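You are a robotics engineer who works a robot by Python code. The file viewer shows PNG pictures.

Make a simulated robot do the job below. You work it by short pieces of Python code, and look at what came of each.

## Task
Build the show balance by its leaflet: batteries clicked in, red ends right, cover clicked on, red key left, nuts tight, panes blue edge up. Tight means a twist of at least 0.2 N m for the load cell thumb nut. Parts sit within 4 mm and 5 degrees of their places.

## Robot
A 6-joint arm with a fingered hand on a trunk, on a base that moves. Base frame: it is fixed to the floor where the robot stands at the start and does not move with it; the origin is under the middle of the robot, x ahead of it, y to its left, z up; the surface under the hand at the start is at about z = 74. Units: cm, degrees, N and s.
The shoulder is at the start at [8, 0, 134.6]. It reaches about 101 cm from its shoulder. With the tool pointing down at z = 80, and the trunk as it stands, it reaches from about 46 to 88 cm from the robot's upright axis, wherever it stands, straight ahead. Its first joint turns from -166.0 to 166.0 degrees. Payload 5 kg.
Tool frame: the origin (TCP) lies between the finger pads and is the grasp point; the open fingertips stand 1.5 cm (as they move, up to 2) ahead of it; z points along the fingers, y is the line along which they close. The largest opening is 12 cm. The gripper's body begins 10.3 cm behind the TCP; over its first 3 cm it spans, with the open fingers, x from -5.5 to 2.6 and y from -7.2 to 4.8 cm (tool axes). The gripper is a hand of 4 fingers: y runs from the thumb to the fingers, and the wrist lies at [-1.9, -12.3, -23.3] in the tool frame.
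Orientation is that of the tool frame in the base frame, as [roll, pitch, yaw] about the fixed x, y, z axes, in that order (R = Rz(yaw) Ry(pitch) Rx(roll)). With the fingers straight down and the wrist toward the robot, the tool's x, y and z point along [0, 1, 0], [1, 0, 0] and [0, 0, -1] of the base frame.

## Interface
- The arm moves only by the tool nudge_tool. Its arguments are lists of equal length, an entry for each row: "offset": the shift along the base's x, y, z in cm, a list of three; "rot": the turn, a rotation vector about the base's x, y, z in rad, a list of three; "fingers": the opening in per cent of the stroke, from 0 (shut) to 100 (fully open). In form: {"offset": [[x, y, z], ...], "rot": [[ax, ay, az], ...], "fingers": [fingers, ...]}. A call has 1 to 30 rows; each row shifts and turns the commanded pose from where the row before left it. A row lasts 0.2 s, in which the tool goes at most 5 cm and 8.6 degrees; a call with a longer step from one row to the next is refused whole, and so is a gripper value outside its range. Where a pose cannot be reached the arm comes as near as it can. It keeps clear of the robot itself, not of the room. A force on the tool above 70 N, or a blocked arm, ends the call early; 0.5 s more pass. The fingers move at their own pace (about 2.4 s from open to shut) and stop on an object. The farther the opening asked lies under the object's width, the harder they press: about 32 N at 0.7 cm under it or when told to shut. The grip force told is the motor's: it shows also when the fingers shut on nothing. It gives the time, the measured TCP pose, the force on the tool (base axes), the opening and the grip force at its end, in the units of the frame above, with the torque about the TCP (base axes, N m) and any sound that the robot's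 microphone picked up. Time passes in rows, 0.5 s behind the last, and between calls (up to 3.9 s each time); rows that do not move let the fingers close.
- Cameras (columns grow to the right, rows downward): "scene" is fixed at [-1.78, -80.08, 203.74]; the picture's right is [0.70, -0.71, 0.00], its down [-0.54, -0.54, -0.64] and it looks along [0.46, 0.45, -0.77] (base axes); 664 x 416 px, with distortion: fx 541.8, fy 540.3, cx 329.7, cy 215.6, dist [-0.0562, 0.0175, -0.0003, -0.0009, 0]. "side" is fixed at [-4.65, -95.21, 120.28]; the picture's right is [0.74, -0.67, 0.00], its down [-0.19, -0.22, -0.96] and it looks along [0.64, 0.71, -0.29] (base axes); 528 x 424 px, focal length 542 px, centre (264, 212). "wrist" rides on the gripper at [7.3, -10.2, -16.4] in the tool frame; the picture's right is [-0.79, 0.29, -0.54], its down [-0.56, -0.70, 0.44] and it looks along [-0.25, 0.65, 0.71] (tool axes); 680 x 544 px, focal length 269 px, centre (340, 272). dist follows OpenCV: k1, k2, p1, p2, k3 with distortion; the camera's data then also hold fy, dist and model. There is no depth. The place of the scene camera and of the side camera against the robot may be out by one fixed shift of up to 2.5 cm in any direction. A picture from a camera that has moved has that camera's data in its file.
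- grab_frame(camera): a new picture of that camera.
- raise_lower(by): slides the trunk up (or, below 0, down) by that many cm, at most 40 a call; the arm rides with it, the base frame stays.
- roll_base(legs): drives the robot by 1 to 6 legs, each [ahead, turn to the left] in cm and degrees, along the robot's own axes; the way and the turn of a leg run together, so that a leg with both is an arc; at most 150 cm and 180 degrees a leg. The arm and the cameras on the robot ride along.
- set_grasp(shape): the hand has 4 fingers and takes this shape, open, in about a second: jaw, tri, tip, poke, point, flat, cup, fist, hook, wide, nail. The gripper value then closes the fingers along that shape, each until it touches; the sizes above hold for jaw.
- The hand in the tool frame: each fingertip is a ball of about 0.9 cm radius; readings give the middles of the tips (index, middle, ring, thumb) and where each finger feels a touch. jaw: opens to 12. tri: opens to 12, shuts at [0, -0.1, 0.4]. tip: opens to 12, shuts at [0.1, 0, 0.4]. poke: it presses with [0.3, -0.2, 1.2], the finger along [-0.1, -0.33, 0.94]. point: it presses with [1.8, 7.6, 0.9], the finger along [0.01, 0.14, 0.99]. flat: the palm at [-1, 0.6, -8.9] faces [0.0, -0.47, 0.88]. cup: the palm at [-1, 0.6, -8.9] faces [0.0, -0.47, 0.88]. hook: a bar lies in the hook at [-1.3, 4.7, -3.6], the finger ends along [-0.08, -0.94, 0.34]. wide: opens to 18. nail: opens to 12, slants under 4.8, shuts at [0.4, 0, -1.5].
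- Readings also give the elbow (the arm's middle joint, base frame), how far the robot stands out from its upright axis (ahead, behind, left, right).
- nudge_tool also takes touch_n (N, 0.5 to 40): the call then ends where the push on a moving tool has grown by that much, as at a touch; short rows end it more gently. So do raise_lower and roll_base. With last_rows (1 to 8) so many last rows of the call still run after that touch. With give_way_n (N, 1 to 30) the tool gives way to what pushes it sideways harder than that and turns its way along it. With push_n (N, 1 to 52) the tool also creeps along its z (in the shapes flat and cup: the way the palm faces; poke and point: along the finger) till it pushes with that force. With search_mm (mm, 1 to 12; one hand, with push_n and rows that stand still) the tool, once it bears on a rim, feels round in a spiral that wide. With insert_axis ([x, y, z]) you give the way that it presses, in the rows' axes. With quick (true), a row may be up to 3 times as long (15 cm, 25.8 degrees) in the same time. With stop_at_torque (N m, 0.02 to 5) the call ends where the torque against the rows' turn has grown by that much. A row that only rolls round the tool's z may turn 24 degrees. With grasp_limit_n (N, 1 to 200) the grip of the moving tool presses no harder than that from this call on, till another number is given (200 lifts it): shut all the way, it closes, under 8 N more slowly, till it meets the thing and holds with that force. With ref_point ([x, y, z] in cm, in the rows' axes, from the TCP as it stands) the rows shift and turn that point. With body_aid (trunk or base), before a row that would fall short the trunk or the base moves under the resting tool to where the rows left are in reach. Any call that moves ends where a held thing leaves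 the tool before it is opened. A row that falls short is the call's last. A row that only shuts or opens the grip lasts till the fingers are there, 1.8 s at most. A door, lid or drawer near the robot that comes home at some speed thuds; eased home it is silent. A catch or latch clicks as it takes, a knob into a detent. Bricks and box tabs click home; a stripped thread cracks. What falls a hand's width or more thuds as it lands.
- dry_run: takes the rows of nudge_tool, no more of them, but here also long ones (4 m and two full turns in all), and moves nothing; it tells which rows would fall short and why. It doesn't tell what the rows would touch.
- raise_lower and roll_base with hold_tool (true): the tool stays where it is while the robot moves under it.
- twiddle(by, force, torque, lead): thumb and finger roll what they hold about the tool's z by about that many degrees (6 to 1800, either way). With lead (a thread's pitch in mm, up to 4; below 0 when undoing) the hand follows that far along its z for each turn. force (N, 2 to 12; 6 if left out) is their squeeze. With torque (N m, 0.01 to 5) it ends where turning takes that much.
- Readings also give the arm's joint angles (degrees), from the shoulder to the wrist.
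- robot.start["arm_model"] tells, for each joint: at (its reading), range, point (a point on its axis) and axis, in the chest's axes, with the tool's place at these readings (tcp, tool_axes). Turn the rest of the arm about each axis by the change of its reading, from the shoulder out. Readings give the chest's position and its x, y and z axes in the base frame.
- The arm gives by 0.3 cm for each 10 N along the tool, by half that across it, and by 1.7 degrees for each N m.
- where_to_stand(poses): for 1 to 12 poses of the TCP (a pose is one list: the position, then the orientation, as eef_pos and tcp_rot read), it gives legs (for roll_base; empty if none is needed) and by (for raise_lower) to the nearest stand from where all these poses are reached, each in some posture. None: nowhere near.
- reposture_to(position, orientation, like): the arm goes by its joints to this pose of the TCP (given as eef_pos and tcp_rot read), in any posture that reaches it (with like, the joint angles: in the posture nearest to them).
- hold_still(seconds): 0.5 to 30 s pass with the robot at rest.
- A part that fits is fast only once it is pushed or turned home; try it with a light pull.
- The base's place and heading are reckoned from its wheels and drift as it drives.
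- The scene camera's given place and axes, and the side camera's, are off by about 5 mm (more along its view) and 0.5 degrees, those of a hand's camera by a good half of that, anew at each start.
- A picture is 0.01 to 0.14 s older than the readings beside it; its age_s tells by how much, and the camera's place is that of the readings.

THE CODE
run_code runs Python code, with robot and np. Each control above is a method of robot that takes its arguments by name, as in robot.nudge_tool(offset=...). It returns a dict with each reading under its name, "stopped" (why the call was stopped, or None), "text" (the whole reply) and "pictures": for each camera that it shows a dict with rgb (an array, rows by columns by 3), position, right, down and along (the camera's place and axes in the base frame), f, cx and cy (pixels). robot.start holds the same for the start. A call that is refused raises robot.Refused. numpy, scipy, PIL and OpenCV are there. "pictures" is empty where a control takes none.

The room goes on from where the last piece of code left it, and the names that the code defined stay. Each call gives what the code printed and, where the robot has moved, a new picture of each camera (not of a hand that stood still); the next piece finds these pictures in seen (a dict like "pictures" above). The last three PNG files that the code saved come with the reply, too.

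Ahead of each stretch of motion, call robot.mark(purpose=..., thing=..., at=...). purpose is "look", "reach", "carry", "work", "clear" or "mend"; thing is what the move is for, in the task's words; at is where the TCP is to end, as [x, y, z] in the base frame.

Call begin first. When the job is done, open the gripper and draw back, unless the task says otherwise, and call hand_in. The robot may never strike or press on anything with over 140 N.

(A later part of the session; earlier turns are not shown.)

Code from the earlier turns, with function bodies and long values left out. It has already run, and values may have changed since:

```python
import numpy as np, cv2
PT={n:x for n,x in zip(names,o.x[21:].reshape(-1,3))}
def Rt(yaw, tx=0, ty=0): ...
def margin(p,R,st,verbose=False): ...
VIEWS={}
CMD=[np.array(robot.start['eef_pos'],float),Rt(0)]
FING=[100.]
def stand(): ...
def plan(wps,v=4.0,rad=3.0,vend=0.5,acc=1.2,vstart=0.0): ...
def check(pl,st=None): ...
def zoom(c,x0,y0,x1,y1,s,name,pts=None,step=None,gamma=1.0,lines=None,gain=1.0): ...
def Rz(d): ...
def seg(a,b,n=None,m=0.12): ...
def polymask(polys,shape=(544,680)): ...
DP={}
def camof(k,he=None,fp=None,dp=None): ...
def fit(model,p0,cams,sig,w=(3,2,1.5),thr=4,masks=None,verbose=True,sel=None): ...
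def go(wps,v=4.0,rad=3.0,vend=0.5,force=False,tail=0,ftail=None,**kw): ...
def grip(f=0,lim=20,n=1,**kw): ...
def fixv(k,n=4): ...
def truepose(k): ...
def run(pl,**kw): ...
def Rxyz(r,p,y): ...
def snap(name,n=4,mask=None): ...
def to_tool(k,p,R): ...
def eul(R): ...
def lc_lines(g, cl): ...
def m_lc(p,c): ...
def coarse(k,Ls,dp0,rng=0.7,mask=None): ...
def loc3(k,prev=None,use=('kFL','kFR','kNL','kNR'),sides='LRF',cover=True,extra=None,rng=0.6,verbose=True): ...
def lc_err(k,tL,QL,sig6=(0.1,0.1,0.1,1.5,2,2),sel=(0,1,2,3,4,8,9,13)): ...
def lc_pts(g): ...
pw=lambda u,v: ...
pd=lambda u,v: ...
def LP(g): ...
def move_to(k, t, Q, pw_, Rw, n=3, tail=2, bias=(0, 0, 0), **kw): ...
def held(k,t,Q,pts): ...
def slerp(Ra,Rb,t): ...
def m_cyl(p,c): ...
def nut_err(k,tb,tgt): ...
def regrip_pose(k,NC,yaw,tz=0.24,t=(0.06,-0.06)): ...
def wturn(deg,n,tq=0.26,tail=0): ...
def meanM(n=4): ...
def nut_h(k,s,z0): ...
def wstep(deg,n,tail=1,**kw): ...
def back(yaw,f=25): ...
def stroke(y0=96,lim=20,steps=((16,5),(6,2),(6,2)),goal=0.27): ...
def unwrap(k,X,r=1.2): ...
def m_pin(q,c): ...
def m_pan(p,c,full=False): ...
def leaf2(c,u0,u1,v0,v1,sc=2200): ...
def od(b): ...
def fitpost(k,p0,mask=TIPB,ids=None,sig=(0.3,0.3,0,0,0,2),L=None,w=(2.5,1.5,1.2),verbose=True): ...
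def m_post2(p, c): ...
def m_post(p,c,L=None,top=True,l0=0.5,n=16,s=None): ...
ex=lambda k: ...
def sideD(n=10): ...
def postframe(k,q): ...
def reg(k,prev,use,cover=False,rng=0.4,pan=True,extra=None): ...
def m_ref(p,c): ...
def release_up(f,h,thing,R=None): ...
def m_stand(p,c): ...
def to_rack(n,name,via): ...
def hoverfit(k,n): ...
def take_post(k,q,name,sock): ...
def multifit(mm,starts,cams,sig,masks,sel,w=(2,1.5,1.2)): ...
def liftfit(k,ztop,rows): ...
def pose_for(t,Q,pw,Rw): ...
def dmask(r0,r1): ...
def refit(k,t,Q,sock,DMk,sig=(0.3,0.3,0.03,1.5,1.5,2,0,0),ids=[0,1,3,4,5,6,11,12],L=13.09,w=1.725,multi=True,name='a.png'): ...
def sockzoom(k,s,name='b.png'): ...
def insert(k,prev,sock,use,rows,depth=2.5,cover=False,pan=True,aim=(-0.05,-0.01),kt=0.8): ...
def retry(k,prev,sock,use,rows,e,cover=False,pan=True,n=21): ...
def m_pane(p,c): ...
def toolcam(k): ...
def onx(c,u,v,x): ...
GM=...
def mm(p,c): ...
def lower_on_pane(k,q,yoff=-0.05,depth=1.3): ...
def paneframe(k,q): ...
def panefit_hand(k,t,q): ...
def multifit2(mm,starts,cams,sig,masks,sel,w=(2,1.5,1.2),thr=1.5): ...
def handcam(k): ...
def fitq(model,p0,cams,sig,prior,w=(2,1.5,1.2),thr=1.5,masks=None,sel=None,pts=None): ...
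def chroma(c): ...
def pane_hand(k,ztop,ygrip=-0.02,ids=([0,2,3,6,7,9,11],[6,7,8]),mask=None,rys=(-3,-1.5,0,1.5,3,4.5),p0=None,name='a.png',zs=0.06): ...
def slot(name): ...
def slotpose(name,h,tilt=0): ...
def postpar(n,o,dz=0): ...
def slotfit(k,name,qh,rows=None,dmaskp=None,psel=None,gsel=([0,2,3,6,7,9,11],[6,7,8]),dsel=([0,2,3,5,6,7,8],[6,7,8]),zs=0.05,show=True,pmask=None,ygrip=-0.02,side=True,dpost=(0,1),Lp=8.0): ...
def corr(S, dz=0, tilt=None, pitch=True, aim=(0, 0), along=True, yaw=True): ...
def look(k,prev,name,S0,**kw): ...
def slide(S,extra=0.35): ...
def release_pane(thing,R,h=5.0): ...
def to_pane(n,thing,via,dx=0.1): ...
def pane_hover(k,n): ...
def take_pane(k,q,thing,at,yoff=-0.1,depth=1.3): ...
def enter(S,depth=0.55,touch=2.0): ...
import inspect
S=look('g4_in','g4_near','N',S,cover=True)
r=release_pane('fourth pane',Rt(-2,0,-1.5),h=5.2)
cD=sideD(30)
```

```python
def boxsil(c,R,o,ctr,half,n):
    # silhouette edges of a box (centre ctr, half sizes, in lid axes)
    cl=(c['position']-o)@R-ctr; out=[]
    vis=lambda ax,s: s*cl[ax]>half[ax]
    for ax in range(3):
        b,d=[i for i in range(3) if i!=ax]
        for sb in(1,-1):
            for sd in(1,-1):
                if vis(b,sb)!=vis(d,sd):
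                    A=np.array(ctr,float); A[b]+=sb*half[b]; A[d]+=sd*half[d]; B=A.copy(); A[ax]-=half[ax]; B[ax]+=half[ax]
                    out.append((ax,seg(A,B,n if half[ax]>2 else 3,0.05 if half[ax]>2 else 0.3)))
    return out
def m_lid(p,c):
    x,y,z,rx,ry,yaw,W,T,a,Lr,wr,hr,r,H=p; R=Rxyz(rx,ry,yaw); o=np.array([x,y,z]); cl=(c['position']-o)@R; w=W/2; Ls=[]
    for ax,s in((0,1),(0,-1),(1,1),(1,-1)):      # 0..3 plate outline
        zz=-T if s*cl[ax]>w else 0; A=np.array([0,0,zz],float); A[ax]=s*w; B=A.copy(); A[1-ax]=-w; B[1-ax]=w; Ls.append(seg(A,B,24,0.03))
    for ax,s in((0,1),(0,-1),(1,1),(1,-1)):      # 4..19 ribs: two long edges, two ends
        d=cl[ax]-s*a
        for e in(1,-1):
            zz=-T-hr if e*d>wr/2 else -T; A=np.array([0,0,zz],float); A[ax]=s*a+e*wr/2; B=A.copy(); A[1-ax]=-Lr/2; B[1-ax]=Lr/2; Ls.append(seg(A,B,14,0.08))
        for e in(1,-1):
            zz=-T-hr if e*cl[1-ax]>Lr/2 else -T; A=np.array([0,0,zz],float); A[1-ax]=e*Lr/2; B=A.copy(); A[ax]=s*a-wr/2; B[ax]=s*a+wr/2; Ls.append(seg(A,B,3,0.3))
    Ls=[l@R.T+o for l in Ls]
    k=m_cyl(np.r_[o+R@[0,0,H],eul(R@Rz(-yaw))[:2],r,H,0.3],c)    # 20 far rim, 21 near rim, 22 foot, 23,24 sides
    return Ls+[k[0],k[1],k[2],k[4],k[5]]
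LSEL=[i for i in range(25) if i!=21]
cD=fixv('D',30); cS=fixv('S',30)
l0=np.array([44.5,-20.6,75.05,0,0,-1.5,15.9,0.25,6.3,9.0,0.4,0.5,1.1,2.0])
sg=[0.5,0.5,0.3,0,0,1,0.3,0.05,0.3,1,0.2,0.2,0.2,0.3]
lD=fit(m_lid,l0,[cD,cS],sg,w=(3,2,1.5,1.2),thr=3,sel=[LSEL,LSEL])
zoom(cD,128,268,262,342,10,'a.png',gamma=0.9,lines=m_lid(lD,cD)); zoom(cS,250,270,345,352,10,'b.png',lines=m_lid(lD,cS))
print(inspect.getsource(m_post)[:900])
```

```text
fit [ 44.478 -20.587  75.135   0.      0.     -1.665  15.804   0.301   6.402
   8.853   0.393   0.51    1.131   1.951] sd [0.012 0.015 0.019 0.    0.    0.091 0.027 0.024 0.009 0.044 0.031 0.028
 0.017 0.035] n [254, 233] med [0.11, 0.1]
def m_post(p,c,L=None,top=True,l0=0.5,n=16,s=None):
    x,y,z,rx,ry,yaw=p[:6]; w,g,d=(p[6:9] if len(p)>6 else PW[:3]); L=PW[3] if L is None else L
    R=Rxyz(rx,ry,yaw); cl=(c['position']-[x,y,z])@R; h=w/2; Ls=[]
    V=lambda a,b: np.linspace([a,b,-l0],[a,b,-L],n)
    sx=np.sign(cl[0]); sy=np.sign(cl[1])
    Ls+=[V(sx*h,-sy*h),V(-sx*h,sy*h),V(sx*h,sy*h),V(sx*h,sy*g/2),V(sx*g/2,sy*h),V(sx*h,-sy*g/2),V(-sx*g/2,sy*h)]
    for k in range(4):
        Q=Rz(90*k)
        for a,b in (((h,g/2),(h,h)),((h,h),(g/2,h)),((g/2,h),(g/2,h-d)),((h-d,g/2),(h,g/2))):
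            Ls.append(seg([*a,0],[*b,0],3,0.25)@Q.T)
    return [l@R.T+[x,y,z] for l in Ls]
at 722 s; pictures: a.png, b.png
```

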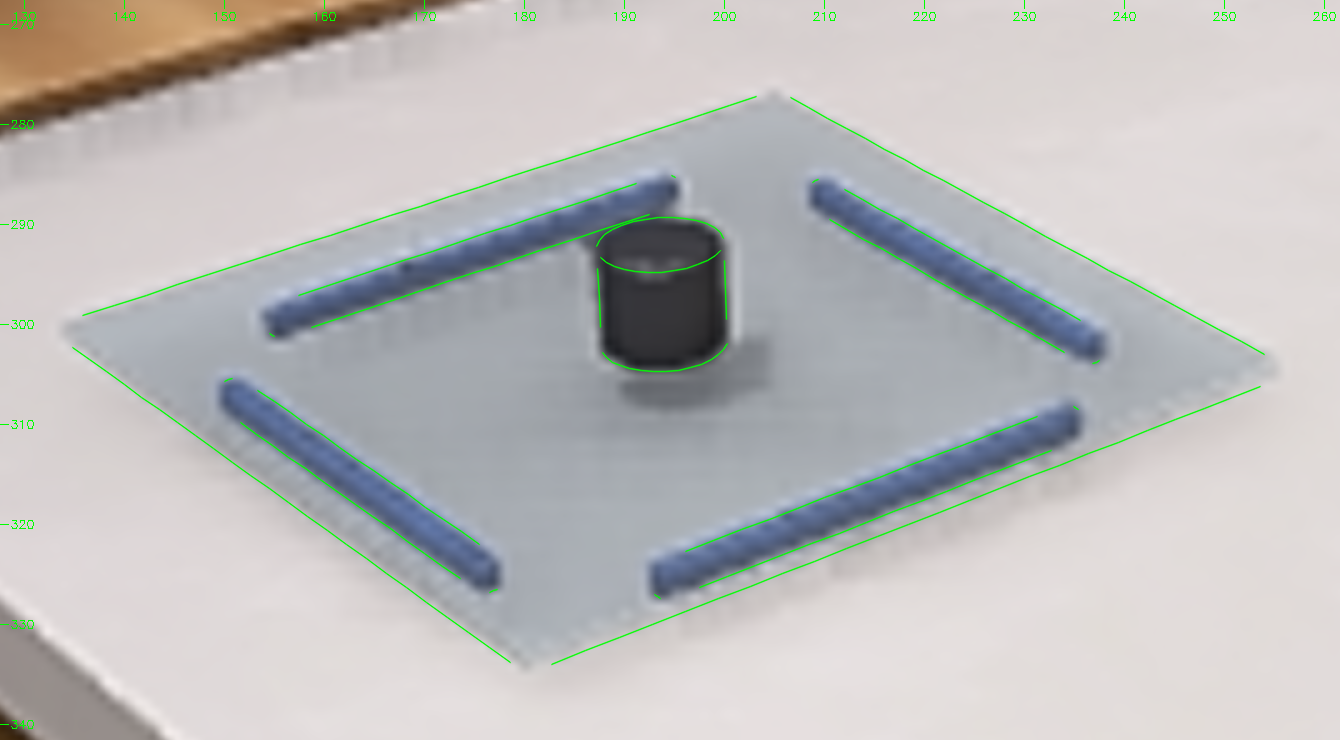

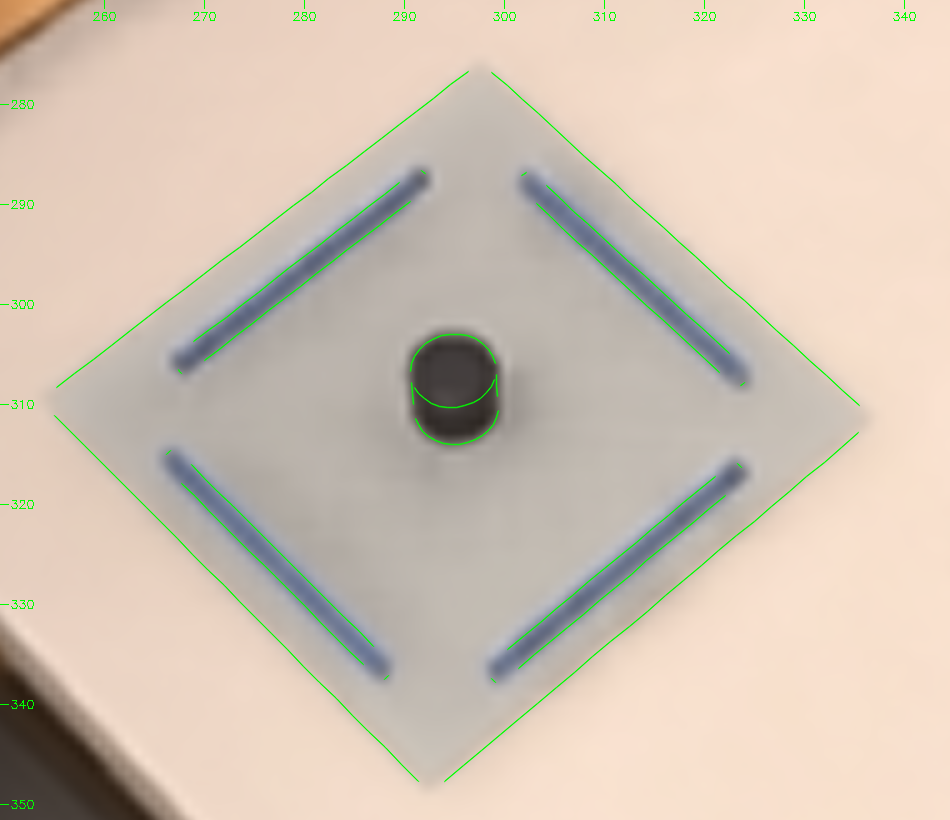

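```python
for k in ('p2_hover','p4_hover','p2_lift'):
    if k in VIEWS: print(k,VIEWS[k]['tcp'][0].round(1),DP.get(k))
for yaw in (-20,-10,-2,10):
    wps=[(np.array([74,25,93.5]),Rt(-2),20),(np.array([50,-11,87.0]),Rt(yaw),27),(np.array([44.3,-20.5,82.5]),Rt(yaw),27),(np.array([44.3,-20.5,76.8]),Rt(yaw),27)]
    pl=plan(wps,4.5,6,0.5); print(yaw); check(pl)
```

```text
p2_hover [ 56.9 -37.4  90.9] None
p4_hover [ 56.7 -43.4  90.7] None
p2_lift [ 57.4 -37.6  89.4] None
-20
rows 20 min margin -18.3 at 12; would fall short: row 10, 11, 12, 13, 14, 15, 16, 17, 18, 19, 20 (row 10: the arm would meet the robot's body; short by 1.1 cm and 0.0 degrees; another posture of the arm reaches the last pose; with body_aid the robot looks for a place from which the rows are in reach)
-10
rows 20 min margin -15.5 at 11; would fall short: row 10, 11, 12, 13, 14, 15, 16, 17, 18, 19, 20 (row 10: the arm would meet the robot's body; short by 1.2 cm and 0.0 degrees; another posture of the arm reaches the last pose; with body_aid the robot looks for a place from which the rows are in reach)
-2
rows 20 min margin -13.7 at 11; would fall short: row 10, 11, 12, 13, 14, 15, 16, 17, 18, 19, 20 (row 10: the arm would meet the robot's body; short by 1.1 cm and 0.0 degrees; another posture of the arm reaches the last pose; with body_aid the robot looks for a place from which the rows are in reach)
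10
rows 20 min margin -10.1 at 11; would fall short: row 10, 11, 12, 13, 14, 15, 16, 17, 18, 19, 20 (row 10: the arm would meet the robot's body; short by 0.4 cm and 0.0 degrees; another posture of the arm reaches the last pose; with body_aid the robot looks for a place from which the rows are in reach)
at 722 s; pictures: scene, wrist, side
```

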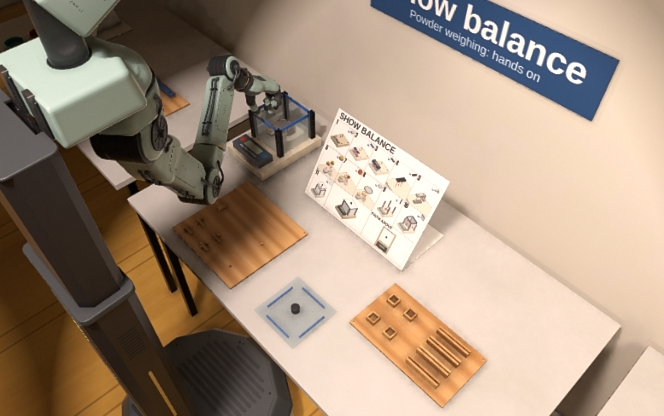

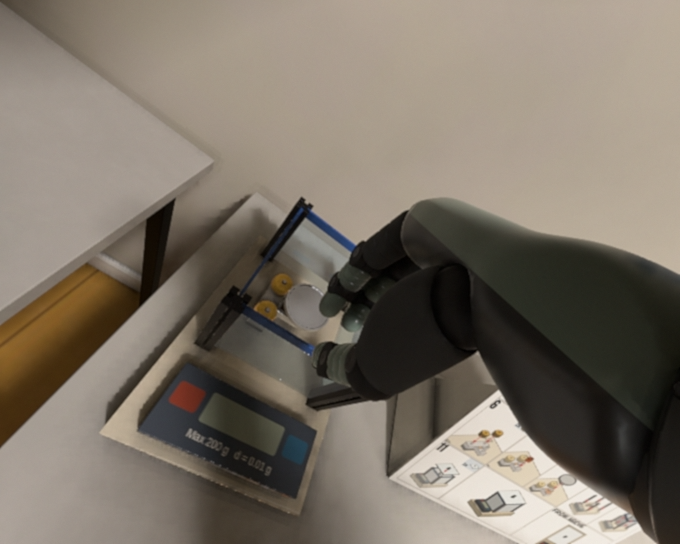

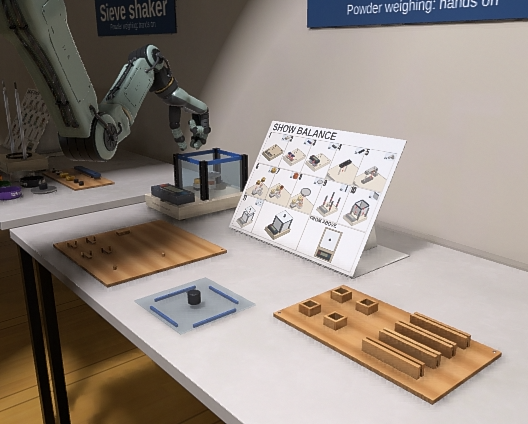

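```python
st=stand(); print(st)
for yaw in (0,20,40):
  for z in (77,81,87):
    print('yaw',yaw,'z',z,'   x=',list(range(44,74,4)))
    for y in (10,0,-7,-14,-20.5,-26):
        print('  y',y,[int(margin(np.array([x,y,z]),Rt(yaw),st)) for x in range(44,74,4)])
for yaw in (-20,0,20,40): margin(np.array([44.3,-20.5,77]),Rt(yaw),st,True); margin(np.array([44.3,-20.5,81]),Rt(yaw),st,True)
```

```text
(17.7, 0.04, 0.7, 136.99)
yaw 0 z 77    x= [44, 48, 52, 56, 60, 64, 68, 72]
  y 10 [-16, -20, -18, -13, -7, 0, 7, 14]
  y 0 [-38, -33, -26, -18, -10, -2, 5, 13]
  y -7 [-12, -17, -16, -11, -5, 0, 8, 15]
  y -14 [1, -2, -3, -1, 2, 7, 13, 19]
  y -20.5 [7, 5, 5, 6, 9, 13, 18, 24]
  y -26 [10, 10, 10, 12, 15, 18, 23, 28]
yaw 0 z 81    x= [44, 48, 52, 56, 60, 64, 68, 72]
  y 10 [-16, -20, -18, -12, -6, 1, 8, 16]
  y 0 [-39, -33, -26, -18, -9, -1, 6, 14]
  y -7 [-12, -17, -15, -11, -4, 2, 9, 16]
  y -14 [1, -2, -2, 0, 3, 8, 14, 20]
  y -20.5 [7, 6, 5, 7, 10, 14, 19, 25]
  y -26 [11, 10, 11, 13, 15, 19, 24, 28]
yaw 0 z 87    x= [44, 48, 52, 56, 60, 64, 68, 72]
  y 10 [-16, -19, -15, -9, -2, 5, 12, 20]
  y 0 [-39, -32, -23, -14, -5, 2, 10, 18]
  y -7 [-11, -15, -13, -7, -1, 6, 13, 20]
  y -14 [2, 0, 0, 2, 6, 12, 18, 24]
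  y -20.5 [8, 7, 8, 10, 13, 17, 22, 25]
  y -26 [5, 9, 12, 15, 18, 20, 22, 25]
yaw 20 z 77    x= [44, 48, 52, 56, 60, 64, 68, 72]
  y 10 [-32, -29, -22, -15, -7, 0, 8, 16]
  y 0 [-24, -24, -19, -13, -6, 1, 9, 16]
  y -7 [-5, -8, -7, -4, 0, 6, 13, 20]
  y -14 [4, 2, 2, 4, 8, 13, 18, 24]
  y -20.5 [9, 9, 9, 11, 14, 19, 23, 28]
  y -26 [8, 11, 14, 16, 19, 23, 27, 30]
yaw 20 z 81    x= [44, 48, 52, 56, 60, 64, 68, 72]
  y 10 [-33, -29, -22, -14, -6, 1, 9, 17]
  y 0 [-24, -23, -19, -12, -4, 2, 10, 18]
  y -7 [-5, -8, -7, -3, 1, 7, 14, 21]
  y -14 [4, 3, 3, 5, 9, 14, 19, 25]
  y -20.5 [4, 9, 10, 12, 15, 20, 24, 26]
  y -26 [2, 6, 10, 13, 16, 19, 22, 25]
yaw 20 z 87    x= [44, 48, 52, 56, 60, 64, 68, 72]
  y 10 [-32, -27, -19, -10, -2, 6, 14, 21]
  y 0 [-23, -22, -16, -8, 0, 7, 14, 22]
  y -7 [-3, -6, -4, 0, 5, 11, 18, 22]
  y -14 [0, 4, 5, 8, 12, 15, 18, 20]
  y -20.5 [-3, 0, 4, 7, 10, 13, 15, 18]
  y -26 [-5, -1, 2, 5, 8, 11, 14, 17]
yaw 40 z 77    x= [44, 48, 52, 56, 60, 64, 68, 72]
  y 10 [-34, -27, -19, -10, -2, 5, 13, 21]
  y 0 [-16, -15, -11, -5, 1, 8, 15, 23]
  y -7 [-2, -2, 0, 2, 7, 13, 20, 26]
  y -14 [3, 6, 7, 10, 14, 19, 22, 24]
  y -20.5 [0, 3, 6, 10, 13, 16, 19, 22]
  y -26 [-2, 1, 5, 8, 11, 15, 18, 21]
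yaw 40 z 81    x= [44, 48, 52, 56, 60, 64, 68, 72]
  y 10 [-35, -26, -18, -9, -1, 6, 14, 22]
  y 0 [-16, -14, -10, -4, 2, 9, 17, 24]
  y -7 [-1, -2, 0, 3, 9, 15, 20, 22]
  y -14 [-2, 2, 5, 8, 11, 14, 16, 19]
  y -20.5 [-5, -1, 1, 5, 8, 11, 14, 17]
  y -26 [-7, -3, 0, 3, 6, 9, 13, 16]
yaw 40 z 87    x= [44, 48, 52, 56, 60, 64, 68, 72]
  y 10 [-33, -24, -14, -5, 2, 11, 18, 23]
  y 0 [-14, -12, -6, 0, 6, 13, 16, 17]
  y -7 [-3, 0, 2, 6, 8, 10, 12, 14]
  y -14 [-10, -6, -2, 0, 3, 6, 8, 11]
  y -20.5 [-13, -9, -6, -2, 0, 3, 6, 9]
  y -26 [-14, -11, -7, -4, 0, 2, 5, 9]
[ 71. -27.   0. 126.  29. -75. -52.] [  3.3  14.1 -38.1] 41.5 [ 98.  38.  65.  20. 133. 118.  33.   4.  32.]
[ 71. -26.   0. 132.  28. -81. -49.] [  3.4  13.6 -38.3] 38.0 [109.  32.  71.  14. 134. 121.  34.   4.  31.]
[ 75. -21.   0. 122.  35. -90. -71.] [  5.2  10.3 -39.5] 43.5 [ 92.  23.  80.  24. 127.  99.  39.   7.  29.]
[ 75. -20.   0. 128.  36. -95. -67.] [  5.4   9.7 -39.6] 40.2 [102.  18.  85.  18. 126. 103.  40.   8.  29.]
[  75.  -14.    0.  117.   38. -102.  -85.] [  6.3   6.  -40.4] 46.0 [ 85.  11.  92.  29. 124.  85.  46.  10.  27.]
[  75.  -13.    0.  123.   39. -108.  -81.] [  6.5   5.3 -40.5] 42.9 [ 94.   5.  98.  23. 123.  89.  47.  10.  27.]
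[  72.   -8.    0.  112.   38. -113.  -99.] [  7.3   2.  -40.8] 48.6 [ 77.  -0. 103.  34. 124.  71.  52.  12.  26.]
[  72.   -7.    0.  118.   40. -119.  -94.] [  7.5   1.3 -40.9] 45.6 [ 86.  -6. 109.  28. 122.  76.  53.  12.  26.]
at 722 s; pictures: none, as the robot has not moved
```

```python
wps=[(np.array([75,23,93.0]),Rt(0),20),(np.array([65,-10,86.5]),Rt(6),27),(np.array([54,-21.5,83.0]),Rt(5),27),(np.array([44.3,-20.5,81.5]),Rt(4),27),(np.array([44.3,-20.5,80.0]),Rt(4),27)]
pl=plan(wps,4.6,8,0.5); ok=check(pl); print(np.array([p for p,_,_ in pl]).round(1))
if ok and min(margin(p,R,stand()) for p,R,f in pl)>4:
    robot.mark(purpose='reach',thing='lid',at=[44.3,-20.5,76.9])
    r=go(wps,v=4.6,rad=8,tail=2); print(r['fingertips'])
    snap('l_hover',n=8); c=camof('l_hover')
    zoom(c,170,210,470,480,4,'a.png',gamma=0.8,lines=m_lid(lD,c))
```

```text
rows 20 min margin 7.3 at 15; every row is in reach
[[ 79.5  31.   92.7]
 [ 78.5  29.1  92.7]
 [ 76.9  26.3  92.8]
 [ 75.3  22.4  92.5]
 [ 73.7  18.3  92. ]
 [ 72.3  14.2  91.3]
 [ 71.1  10.1  90.5]
 [ 69.8   5.9  89.6]
 [ 68.6   1.8  88.8]
 [ 67.3  -2.3  88. ]
 [ 65.8  -6.4  87.2]
 [ 63.8 -10.2  86.3]
 [ 61.3 -13.7  85.3]
 [ 58.4 -16.8  84.4]
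 [ 54.8 -19.2  83.5]
 [ 51.1 -20.4  82.6]
 [ 48.1 -20.9  81.9]
 [ 45.8 -20.7  81.5]
 [ 44.3 -20.5  80.8]
 [ 44.3 -20.5  80. ]]
rows 22 min margin 7.3 at 15; every row is in reach
t 726.3 pos [44.35, -20.59, 80.15] yaw 4.4 z [ 0.003  0.    -1.   ] F [0.2, -0.4, -0.9] M [0.04, 0.02, 0.03] w 3.26 g 0.0 stop None
   >> mean force: [0.3, -0.1, -0.11]
   >> joints allow a turn about the tool's z of: [40.0, -30.0]
   cmd [ 44.3 -20.5  80. ] err [ 0.05 -0.09  0.15]
[[1.06, 2.57, 0.49], [-1.18, 2.49, 0.53], [-3.29, -0.78, -6.61], [-0.09, -2.65, 0.27]]
at 726 s; pictures: scene, wrist, side, a.png
```

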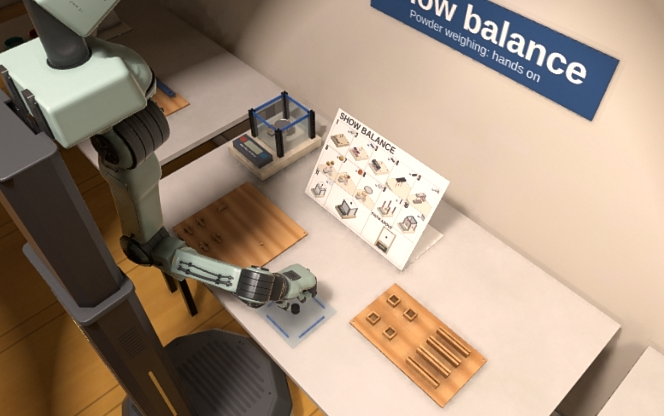

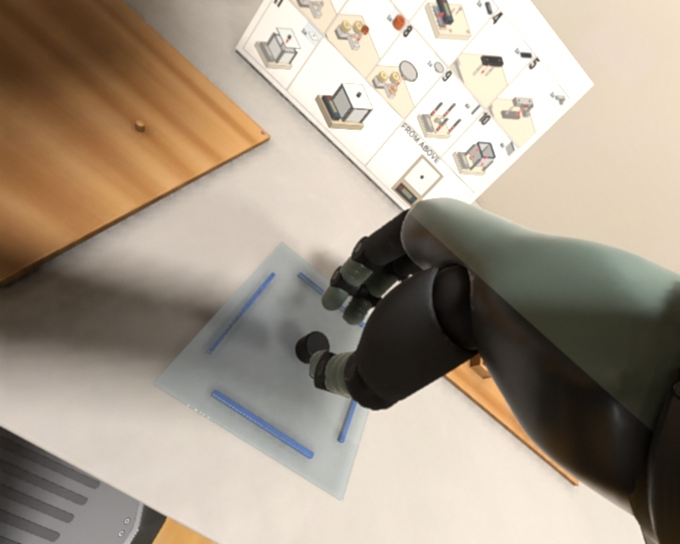

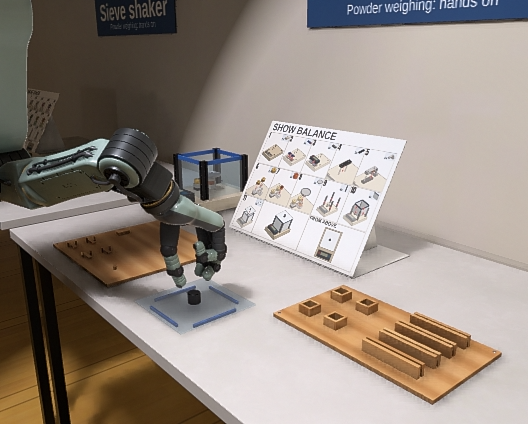

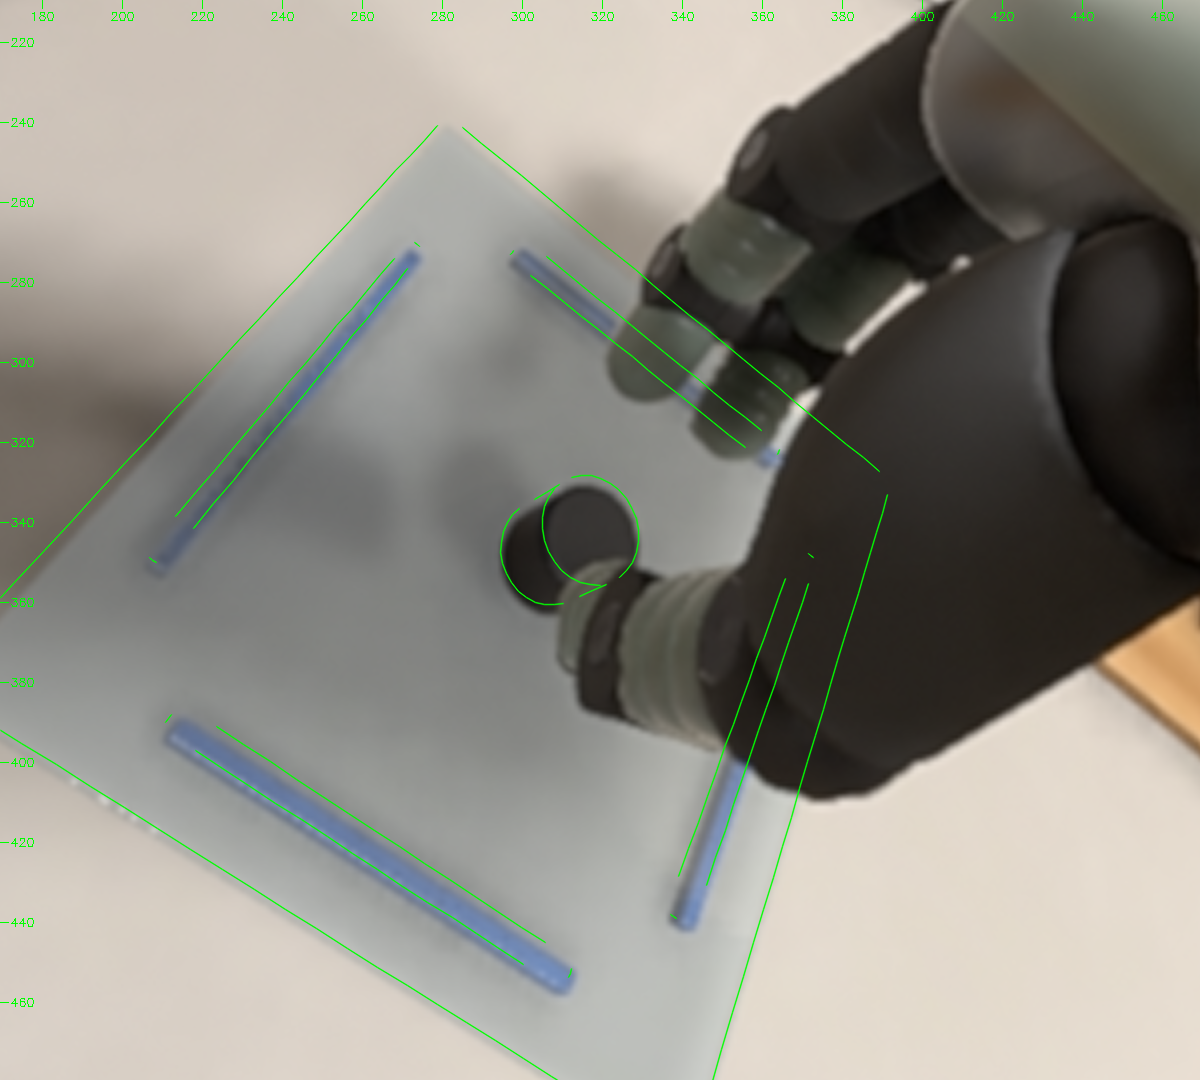

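```python
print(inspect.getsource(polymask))
LM=polymask([(318,300),(326,268),(350,235),(400,205),(420,190),(680,250),(680,544),(620,544),(470,360),(385,415),(345,402),(311,390),(305,365),(312,349),(355,348),(360,328),(340,328)])
c=camof('l_hover')
s0=lD.copy(); s0[:2]+=[-0.2,-0.1]
lW=fit(m_lid,s0,[c],[0.5,0.5,0.3,0.5,0.5,1,0.02,0.02,0.02,0.2,0.04,0.03,0.1,0.1],w=(3,2,1.5,1.2),thr=2.5,masks=[LM],sel=[LSEL])
lW2=fit(m_lid,lW*np.r_[1,1,1,0,0,np.ones(9)],[c,chroma(c)],[0.5,0.5,0.3,0,0,1,0.001,0.02,0.05,0.2,0.04,0.03,0.1,0.1],w=(1.5,1.2),thr=2.0,masks=[LM,LM],sel=[LSEL,list(range(20))])
zoom(c,150,230,400,500,4.5,'a.png',gamma=0.8,lines=m_lid(lW2,c))
print(to_tool('l_hover',lW[:3],np.eye(3))[0].round(2),to_tool('l_hover',lW2[:3],np.eye(3))[0].round(2),truepose('l_hover')[0])
```

```text
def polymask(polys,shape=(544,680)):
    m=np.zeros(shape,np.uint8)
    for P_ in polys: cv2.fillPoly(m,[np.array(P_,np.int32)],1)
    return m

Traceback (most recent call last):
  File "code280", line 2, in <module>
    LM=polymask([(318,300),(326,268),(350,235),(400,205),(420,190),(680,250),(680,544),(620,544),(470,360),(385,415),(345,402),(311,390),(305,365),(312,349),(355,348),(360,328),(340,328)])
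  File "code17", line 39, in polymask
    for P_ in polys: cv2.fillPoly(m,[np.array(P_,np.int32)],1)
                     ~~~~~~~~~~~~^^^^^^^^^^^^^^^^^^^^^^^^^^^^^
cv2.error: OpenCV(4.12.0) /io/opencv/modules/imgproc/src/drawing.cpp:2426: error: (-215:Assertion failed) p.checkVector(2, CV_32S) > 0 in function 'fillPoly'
at 726 s; pictures: none, as the robot has not moved
```

```python
LM=polymask([[(318,300),(326,268),(350,235),(400,205),(420,190),(680,250),(680,544),(620,544),(470,360),(385,415),(345,402),(311,390),(305,365),(312,349),(355,348),(360,328),(340,328)]])
c=camof('l_hover')
s0=lD.copy(); s0[:2]+=[-0.2,-0.1]
lW=fit(m_lid,s0,[c],[0.5,0.5,0.3,0.5,0.5,1,0.02,0.02,0.02,0.2,0.04,0.03,0.1,0.1],w=(3,2,1.5,1.2),thr=2.5,masks=[LM],sel=[LSEL])
lW2=fit(m_lid,lW*np.r_[1,1,1,0,0,np.ones(9)],[c,chroma(c)],[0.5,0.5,0.3,0,0,1,0.001,0.02,0.05,0.2,0.04,0.03,0.1,0.1],w=(1.5,1.2),thr=2.0,masks=[LM,LM],sel=[LSEL,list(range(20))])
zoom(c,150,230,400,500,4.5,'a.png',gamma=0.8,lines=m_lid(lW2,c))
print(to_tool('l_hover',lW[:3],np.eye(3))[0].round(2),to_tool('l_hover',lW2[:3],np.eye(3))[0].round(2),truepose('l_hover')[0])
```

```text
fit [ 4.4370e+01 -2.0739e+01  7.4994e+01 -6.2000e-02  1.2000e-02 -1.4050e+00
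  1.5797e+01  3.2000e-01  6.4180e+00  8.9350e+00  4.1000e-01  5.1400e-01
  1.1310e+00  1.9280e+00] sd [0.015 0.011 0.033 0.213 0.176 0.052 0.021 0.02  0.01  0.023 0.01  0.023
 0.011 0.039] n [182] med [0.13]
fit [ 44.398 -20.752  74.945  -0.      0.     -1.428  15.797   0.316   6.429
   8.898   0.38    0.522   1.134   1.924] sd [0.006 0.004 0.013 0.    0.    0.037 0.001 0.014 0.005 0.018 0.007 0.021
 0.01  0.031] n [185, 152] med [0.25, 0.23]
[-0.24 -0.04  5.15] [-0.26 -0.02  5.19] [ 44.36743949 -20.49305322  80.13915227]
at 726 s; pictures: a.png
```

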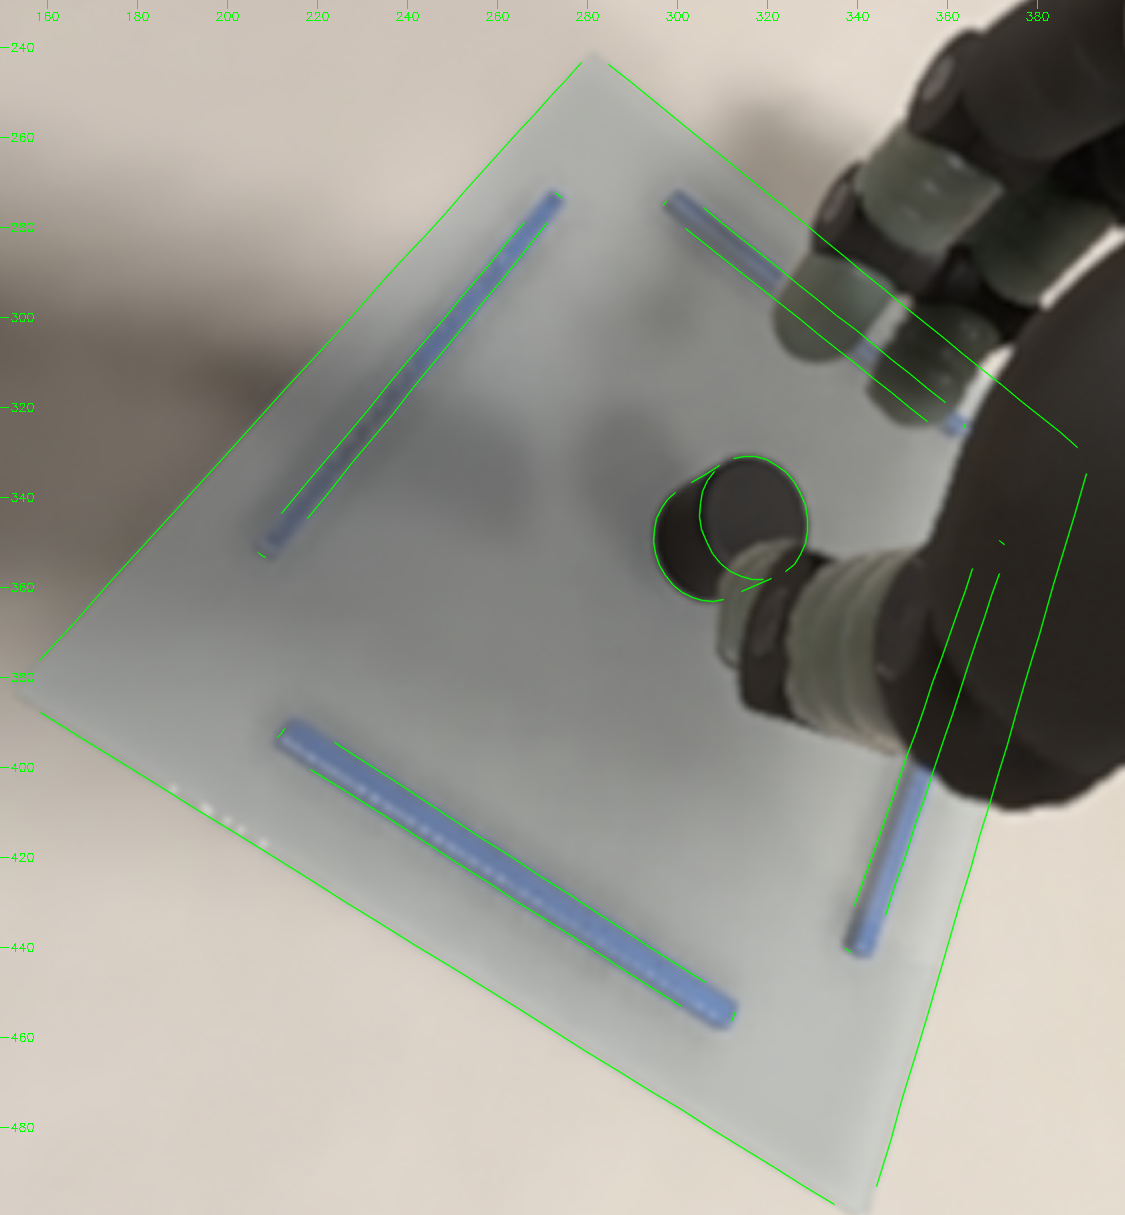

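```python
pT,RT_=truepose('l_hover'); t=to_tool('l_hover',lW[:3],np.eye(3))[0]
tgt=lW[:3]-CMD[1]@np.array([-0.06,0.08,1.75]); d=tgt-pT; d[2]+=0.12; print(d.round(2))
p0=CMD[0].copy(); f=FING[0]
pl=[(p0+[d[0]*min(3*a,1),d[1]*min(3*a,1),d[2]*a],CMD[1],f) for a in (0.1,0.27,0.45,0.63,0.8,0.93,1,1)]
r=run(pl,touch_n=2.5); print(r['fingertips'])
snap('l_low',n=8); c=camof('l_low')
lL=fit(m_lid,lW,[c],[0.5,0.5,0.3,0.3,0.3,1]+[0]*8,w=(3,2,1.5,1.2),thr=2.5,masks=[LM],sel=[LSEL])
print(to_tool('l_low',lL[:3],np.eye(3))[0].round(2))
zoom(c,150,210,420,500,4,'a.png',gamma=0.8,lines=m_lid(lL,c))
zoom(fixv('D',8),150,250,250,330,9,'b.png',gamma=0.8)
```

```text
[-0.08 -0.19 -3.28]
t 728.3 pos [44.35, -20.67, 76.63] yaw 4.4 z [ 0.002  0.    -1.   ] F [-0.5, 0.1, -0.4] M [0.0, 0.01, 0.03] w 3.26 g 0.1 stop None
   >> joints allow a turn about the tool's z of: [40.0, -40.0]
   cmd [ 44.22 -20.69  76.72] err [ 0.13  0.02 -0.09]
[[1.06, 2.57, 0.49], [-1.18, 2.49, 0.53], [-3.29, -0.78, -6.61], [-0.09, -2.65, 0.27]]
fit [ 4.4262e+01 -2.0776e+01  7.4979e+01 -9.8000e-02 -2.0000e-03 -1.4440e+00
  1.5797e+01  3.2000e-01  6.4180e+00  8.9350e+00  4.1000e-01  5.1400e-01
  1.1310e+00  1.9280e+00] sd [0.004 0.004 0.01  0.137 0.126 0.042 0.    0.    0.    0.    0.    0.
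 0.    0.   ] n [164] med [0.11]
[-0.06  0.03  1.66]
at 728 s; pictures: scene, wrist, side, a.png, b.png
```

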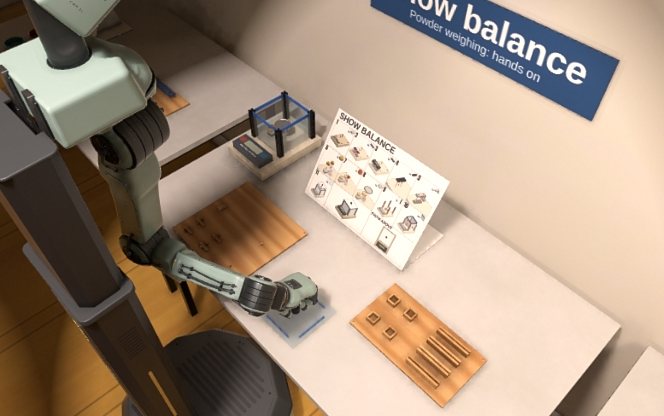

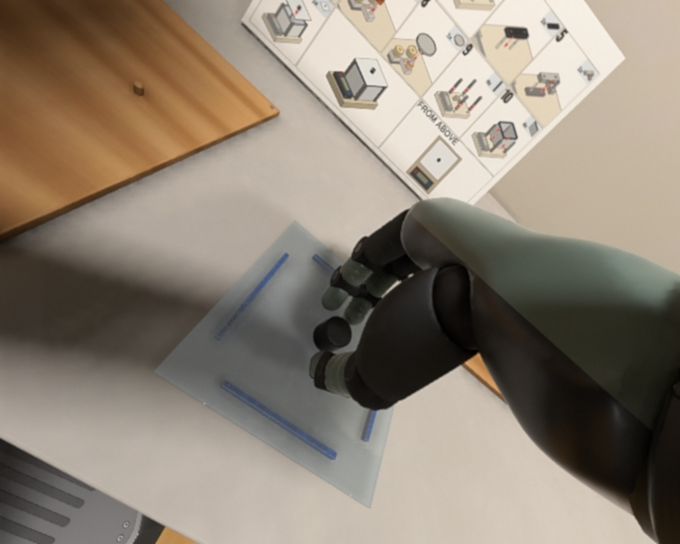

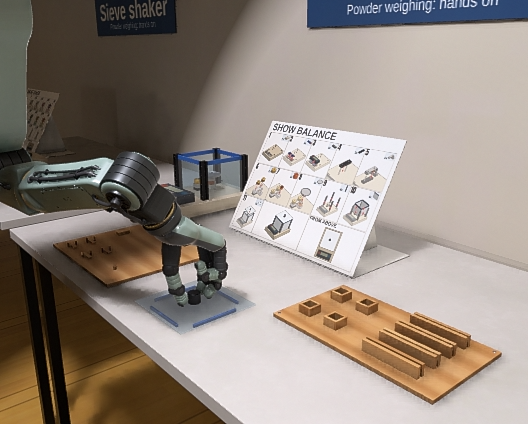

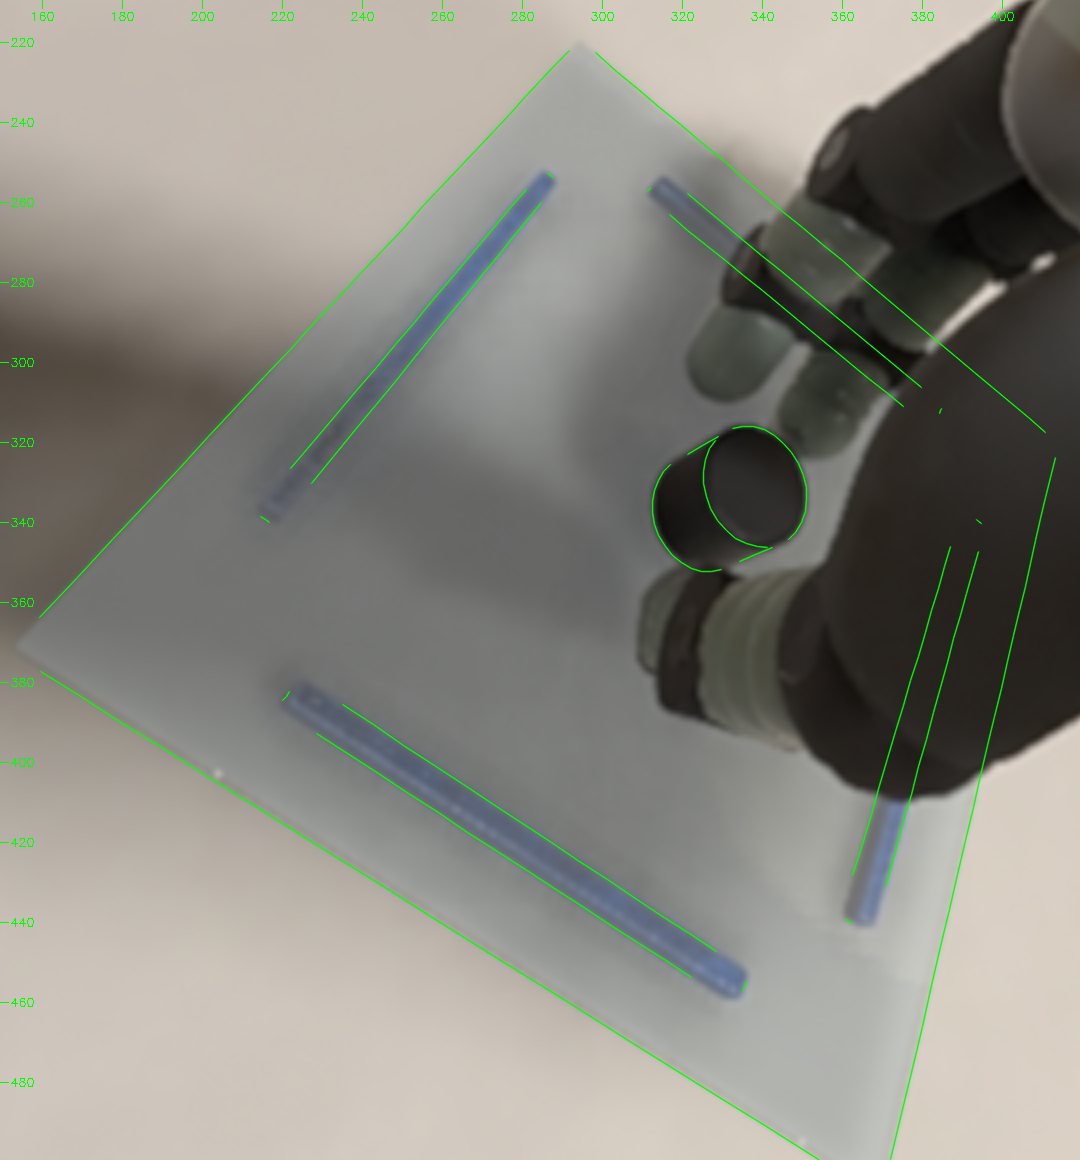

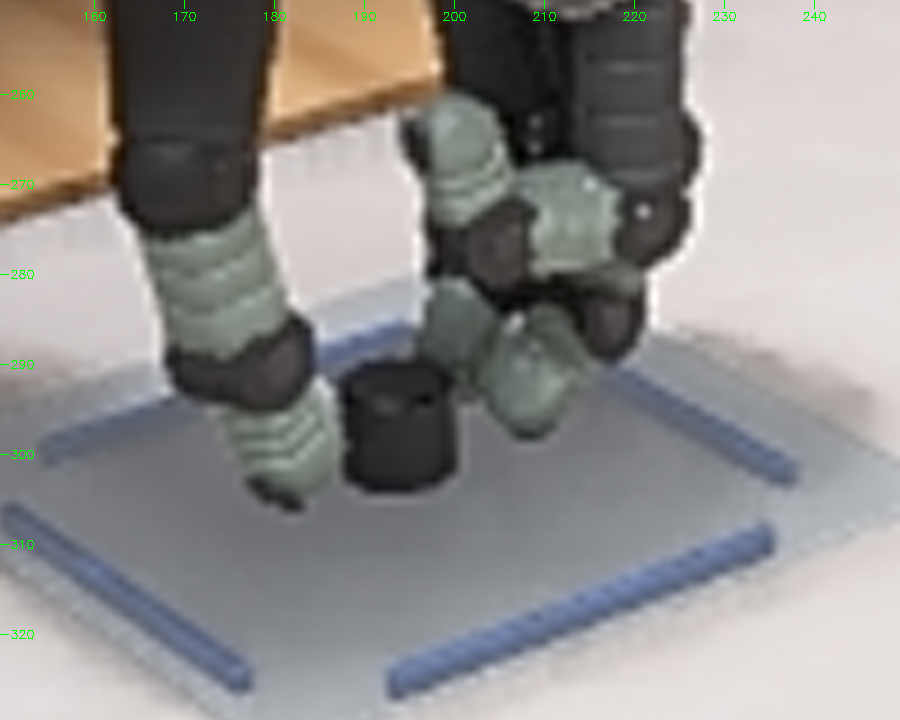

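```python
r=grip(0,10,3)
snap('l_grip',n=8); c=camof('l_grip')
LG=polymask([[(314,305),(322,272),(346,240),(400,205),(420,190),(680,250),(680,544),(620,544),(470,360),(385,410),(345,395),(313,385),(307,360),(314,341),(355,338),(356,332),(335,332)]])
lG=fit(m_lid,lL,[c],[0.5,0.5,0.3,1,1,2]+[0]*8,w=(3,2,1.5,1.2),thr=2.5,masks=[LG],sel=[LSEL])
print(to_tool('l_grip',lG[:3],np.eye(3))[0].round(2))
zoom(c,250,250,400,410,7,'a.png',gamma=0.6,lines=m_lid(lG,c))
```

```text
t 730.0 pos [44.35, -20.67, 76.66] yaw 4.4 z [ 0.003  0.    -1.   ] F [0.1, -0.3, 0.6] M [-0.02, 0.01, 0.04] w 1.62 g 7.0 stop None
   >> mean force: [-0.05, 0.0, 0.16]
   >> touch: [[0.77, 0.9, 0.53], [-0.73, 0.99, 0.49], -, [0.12, -1.23, 0.31]]
   >> joints allow a turn about the tool's z of: [40.0, -40.0]
[[1.11, 1.5, 0.48], [-1.1, 1.61, 0.56], [-3.3, -0.81, -7.05], [0.03, -2.01, 0.25]]
fit [ 4.4219e+01 -2.0744e+01  7.4983e+01 -1.8700e-01 -2.3000e-02 -1.4090e+00
  1.5797e+01  3.2000e-01  6.4180e+00  8.9350e+00  4.1000e-01  5.1400e-01
  1.1310e+00  1.9280e+00] sd [0.005 0.005 0.011 0.171 0.151 0.043 0.    0.    0.    0.    0.    0.
 0.    0.   ] n [162] med [0.08]
[-0.02 -0.01  1.69]
at 730 s; pictures: scene, wrist, side, a.png
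```

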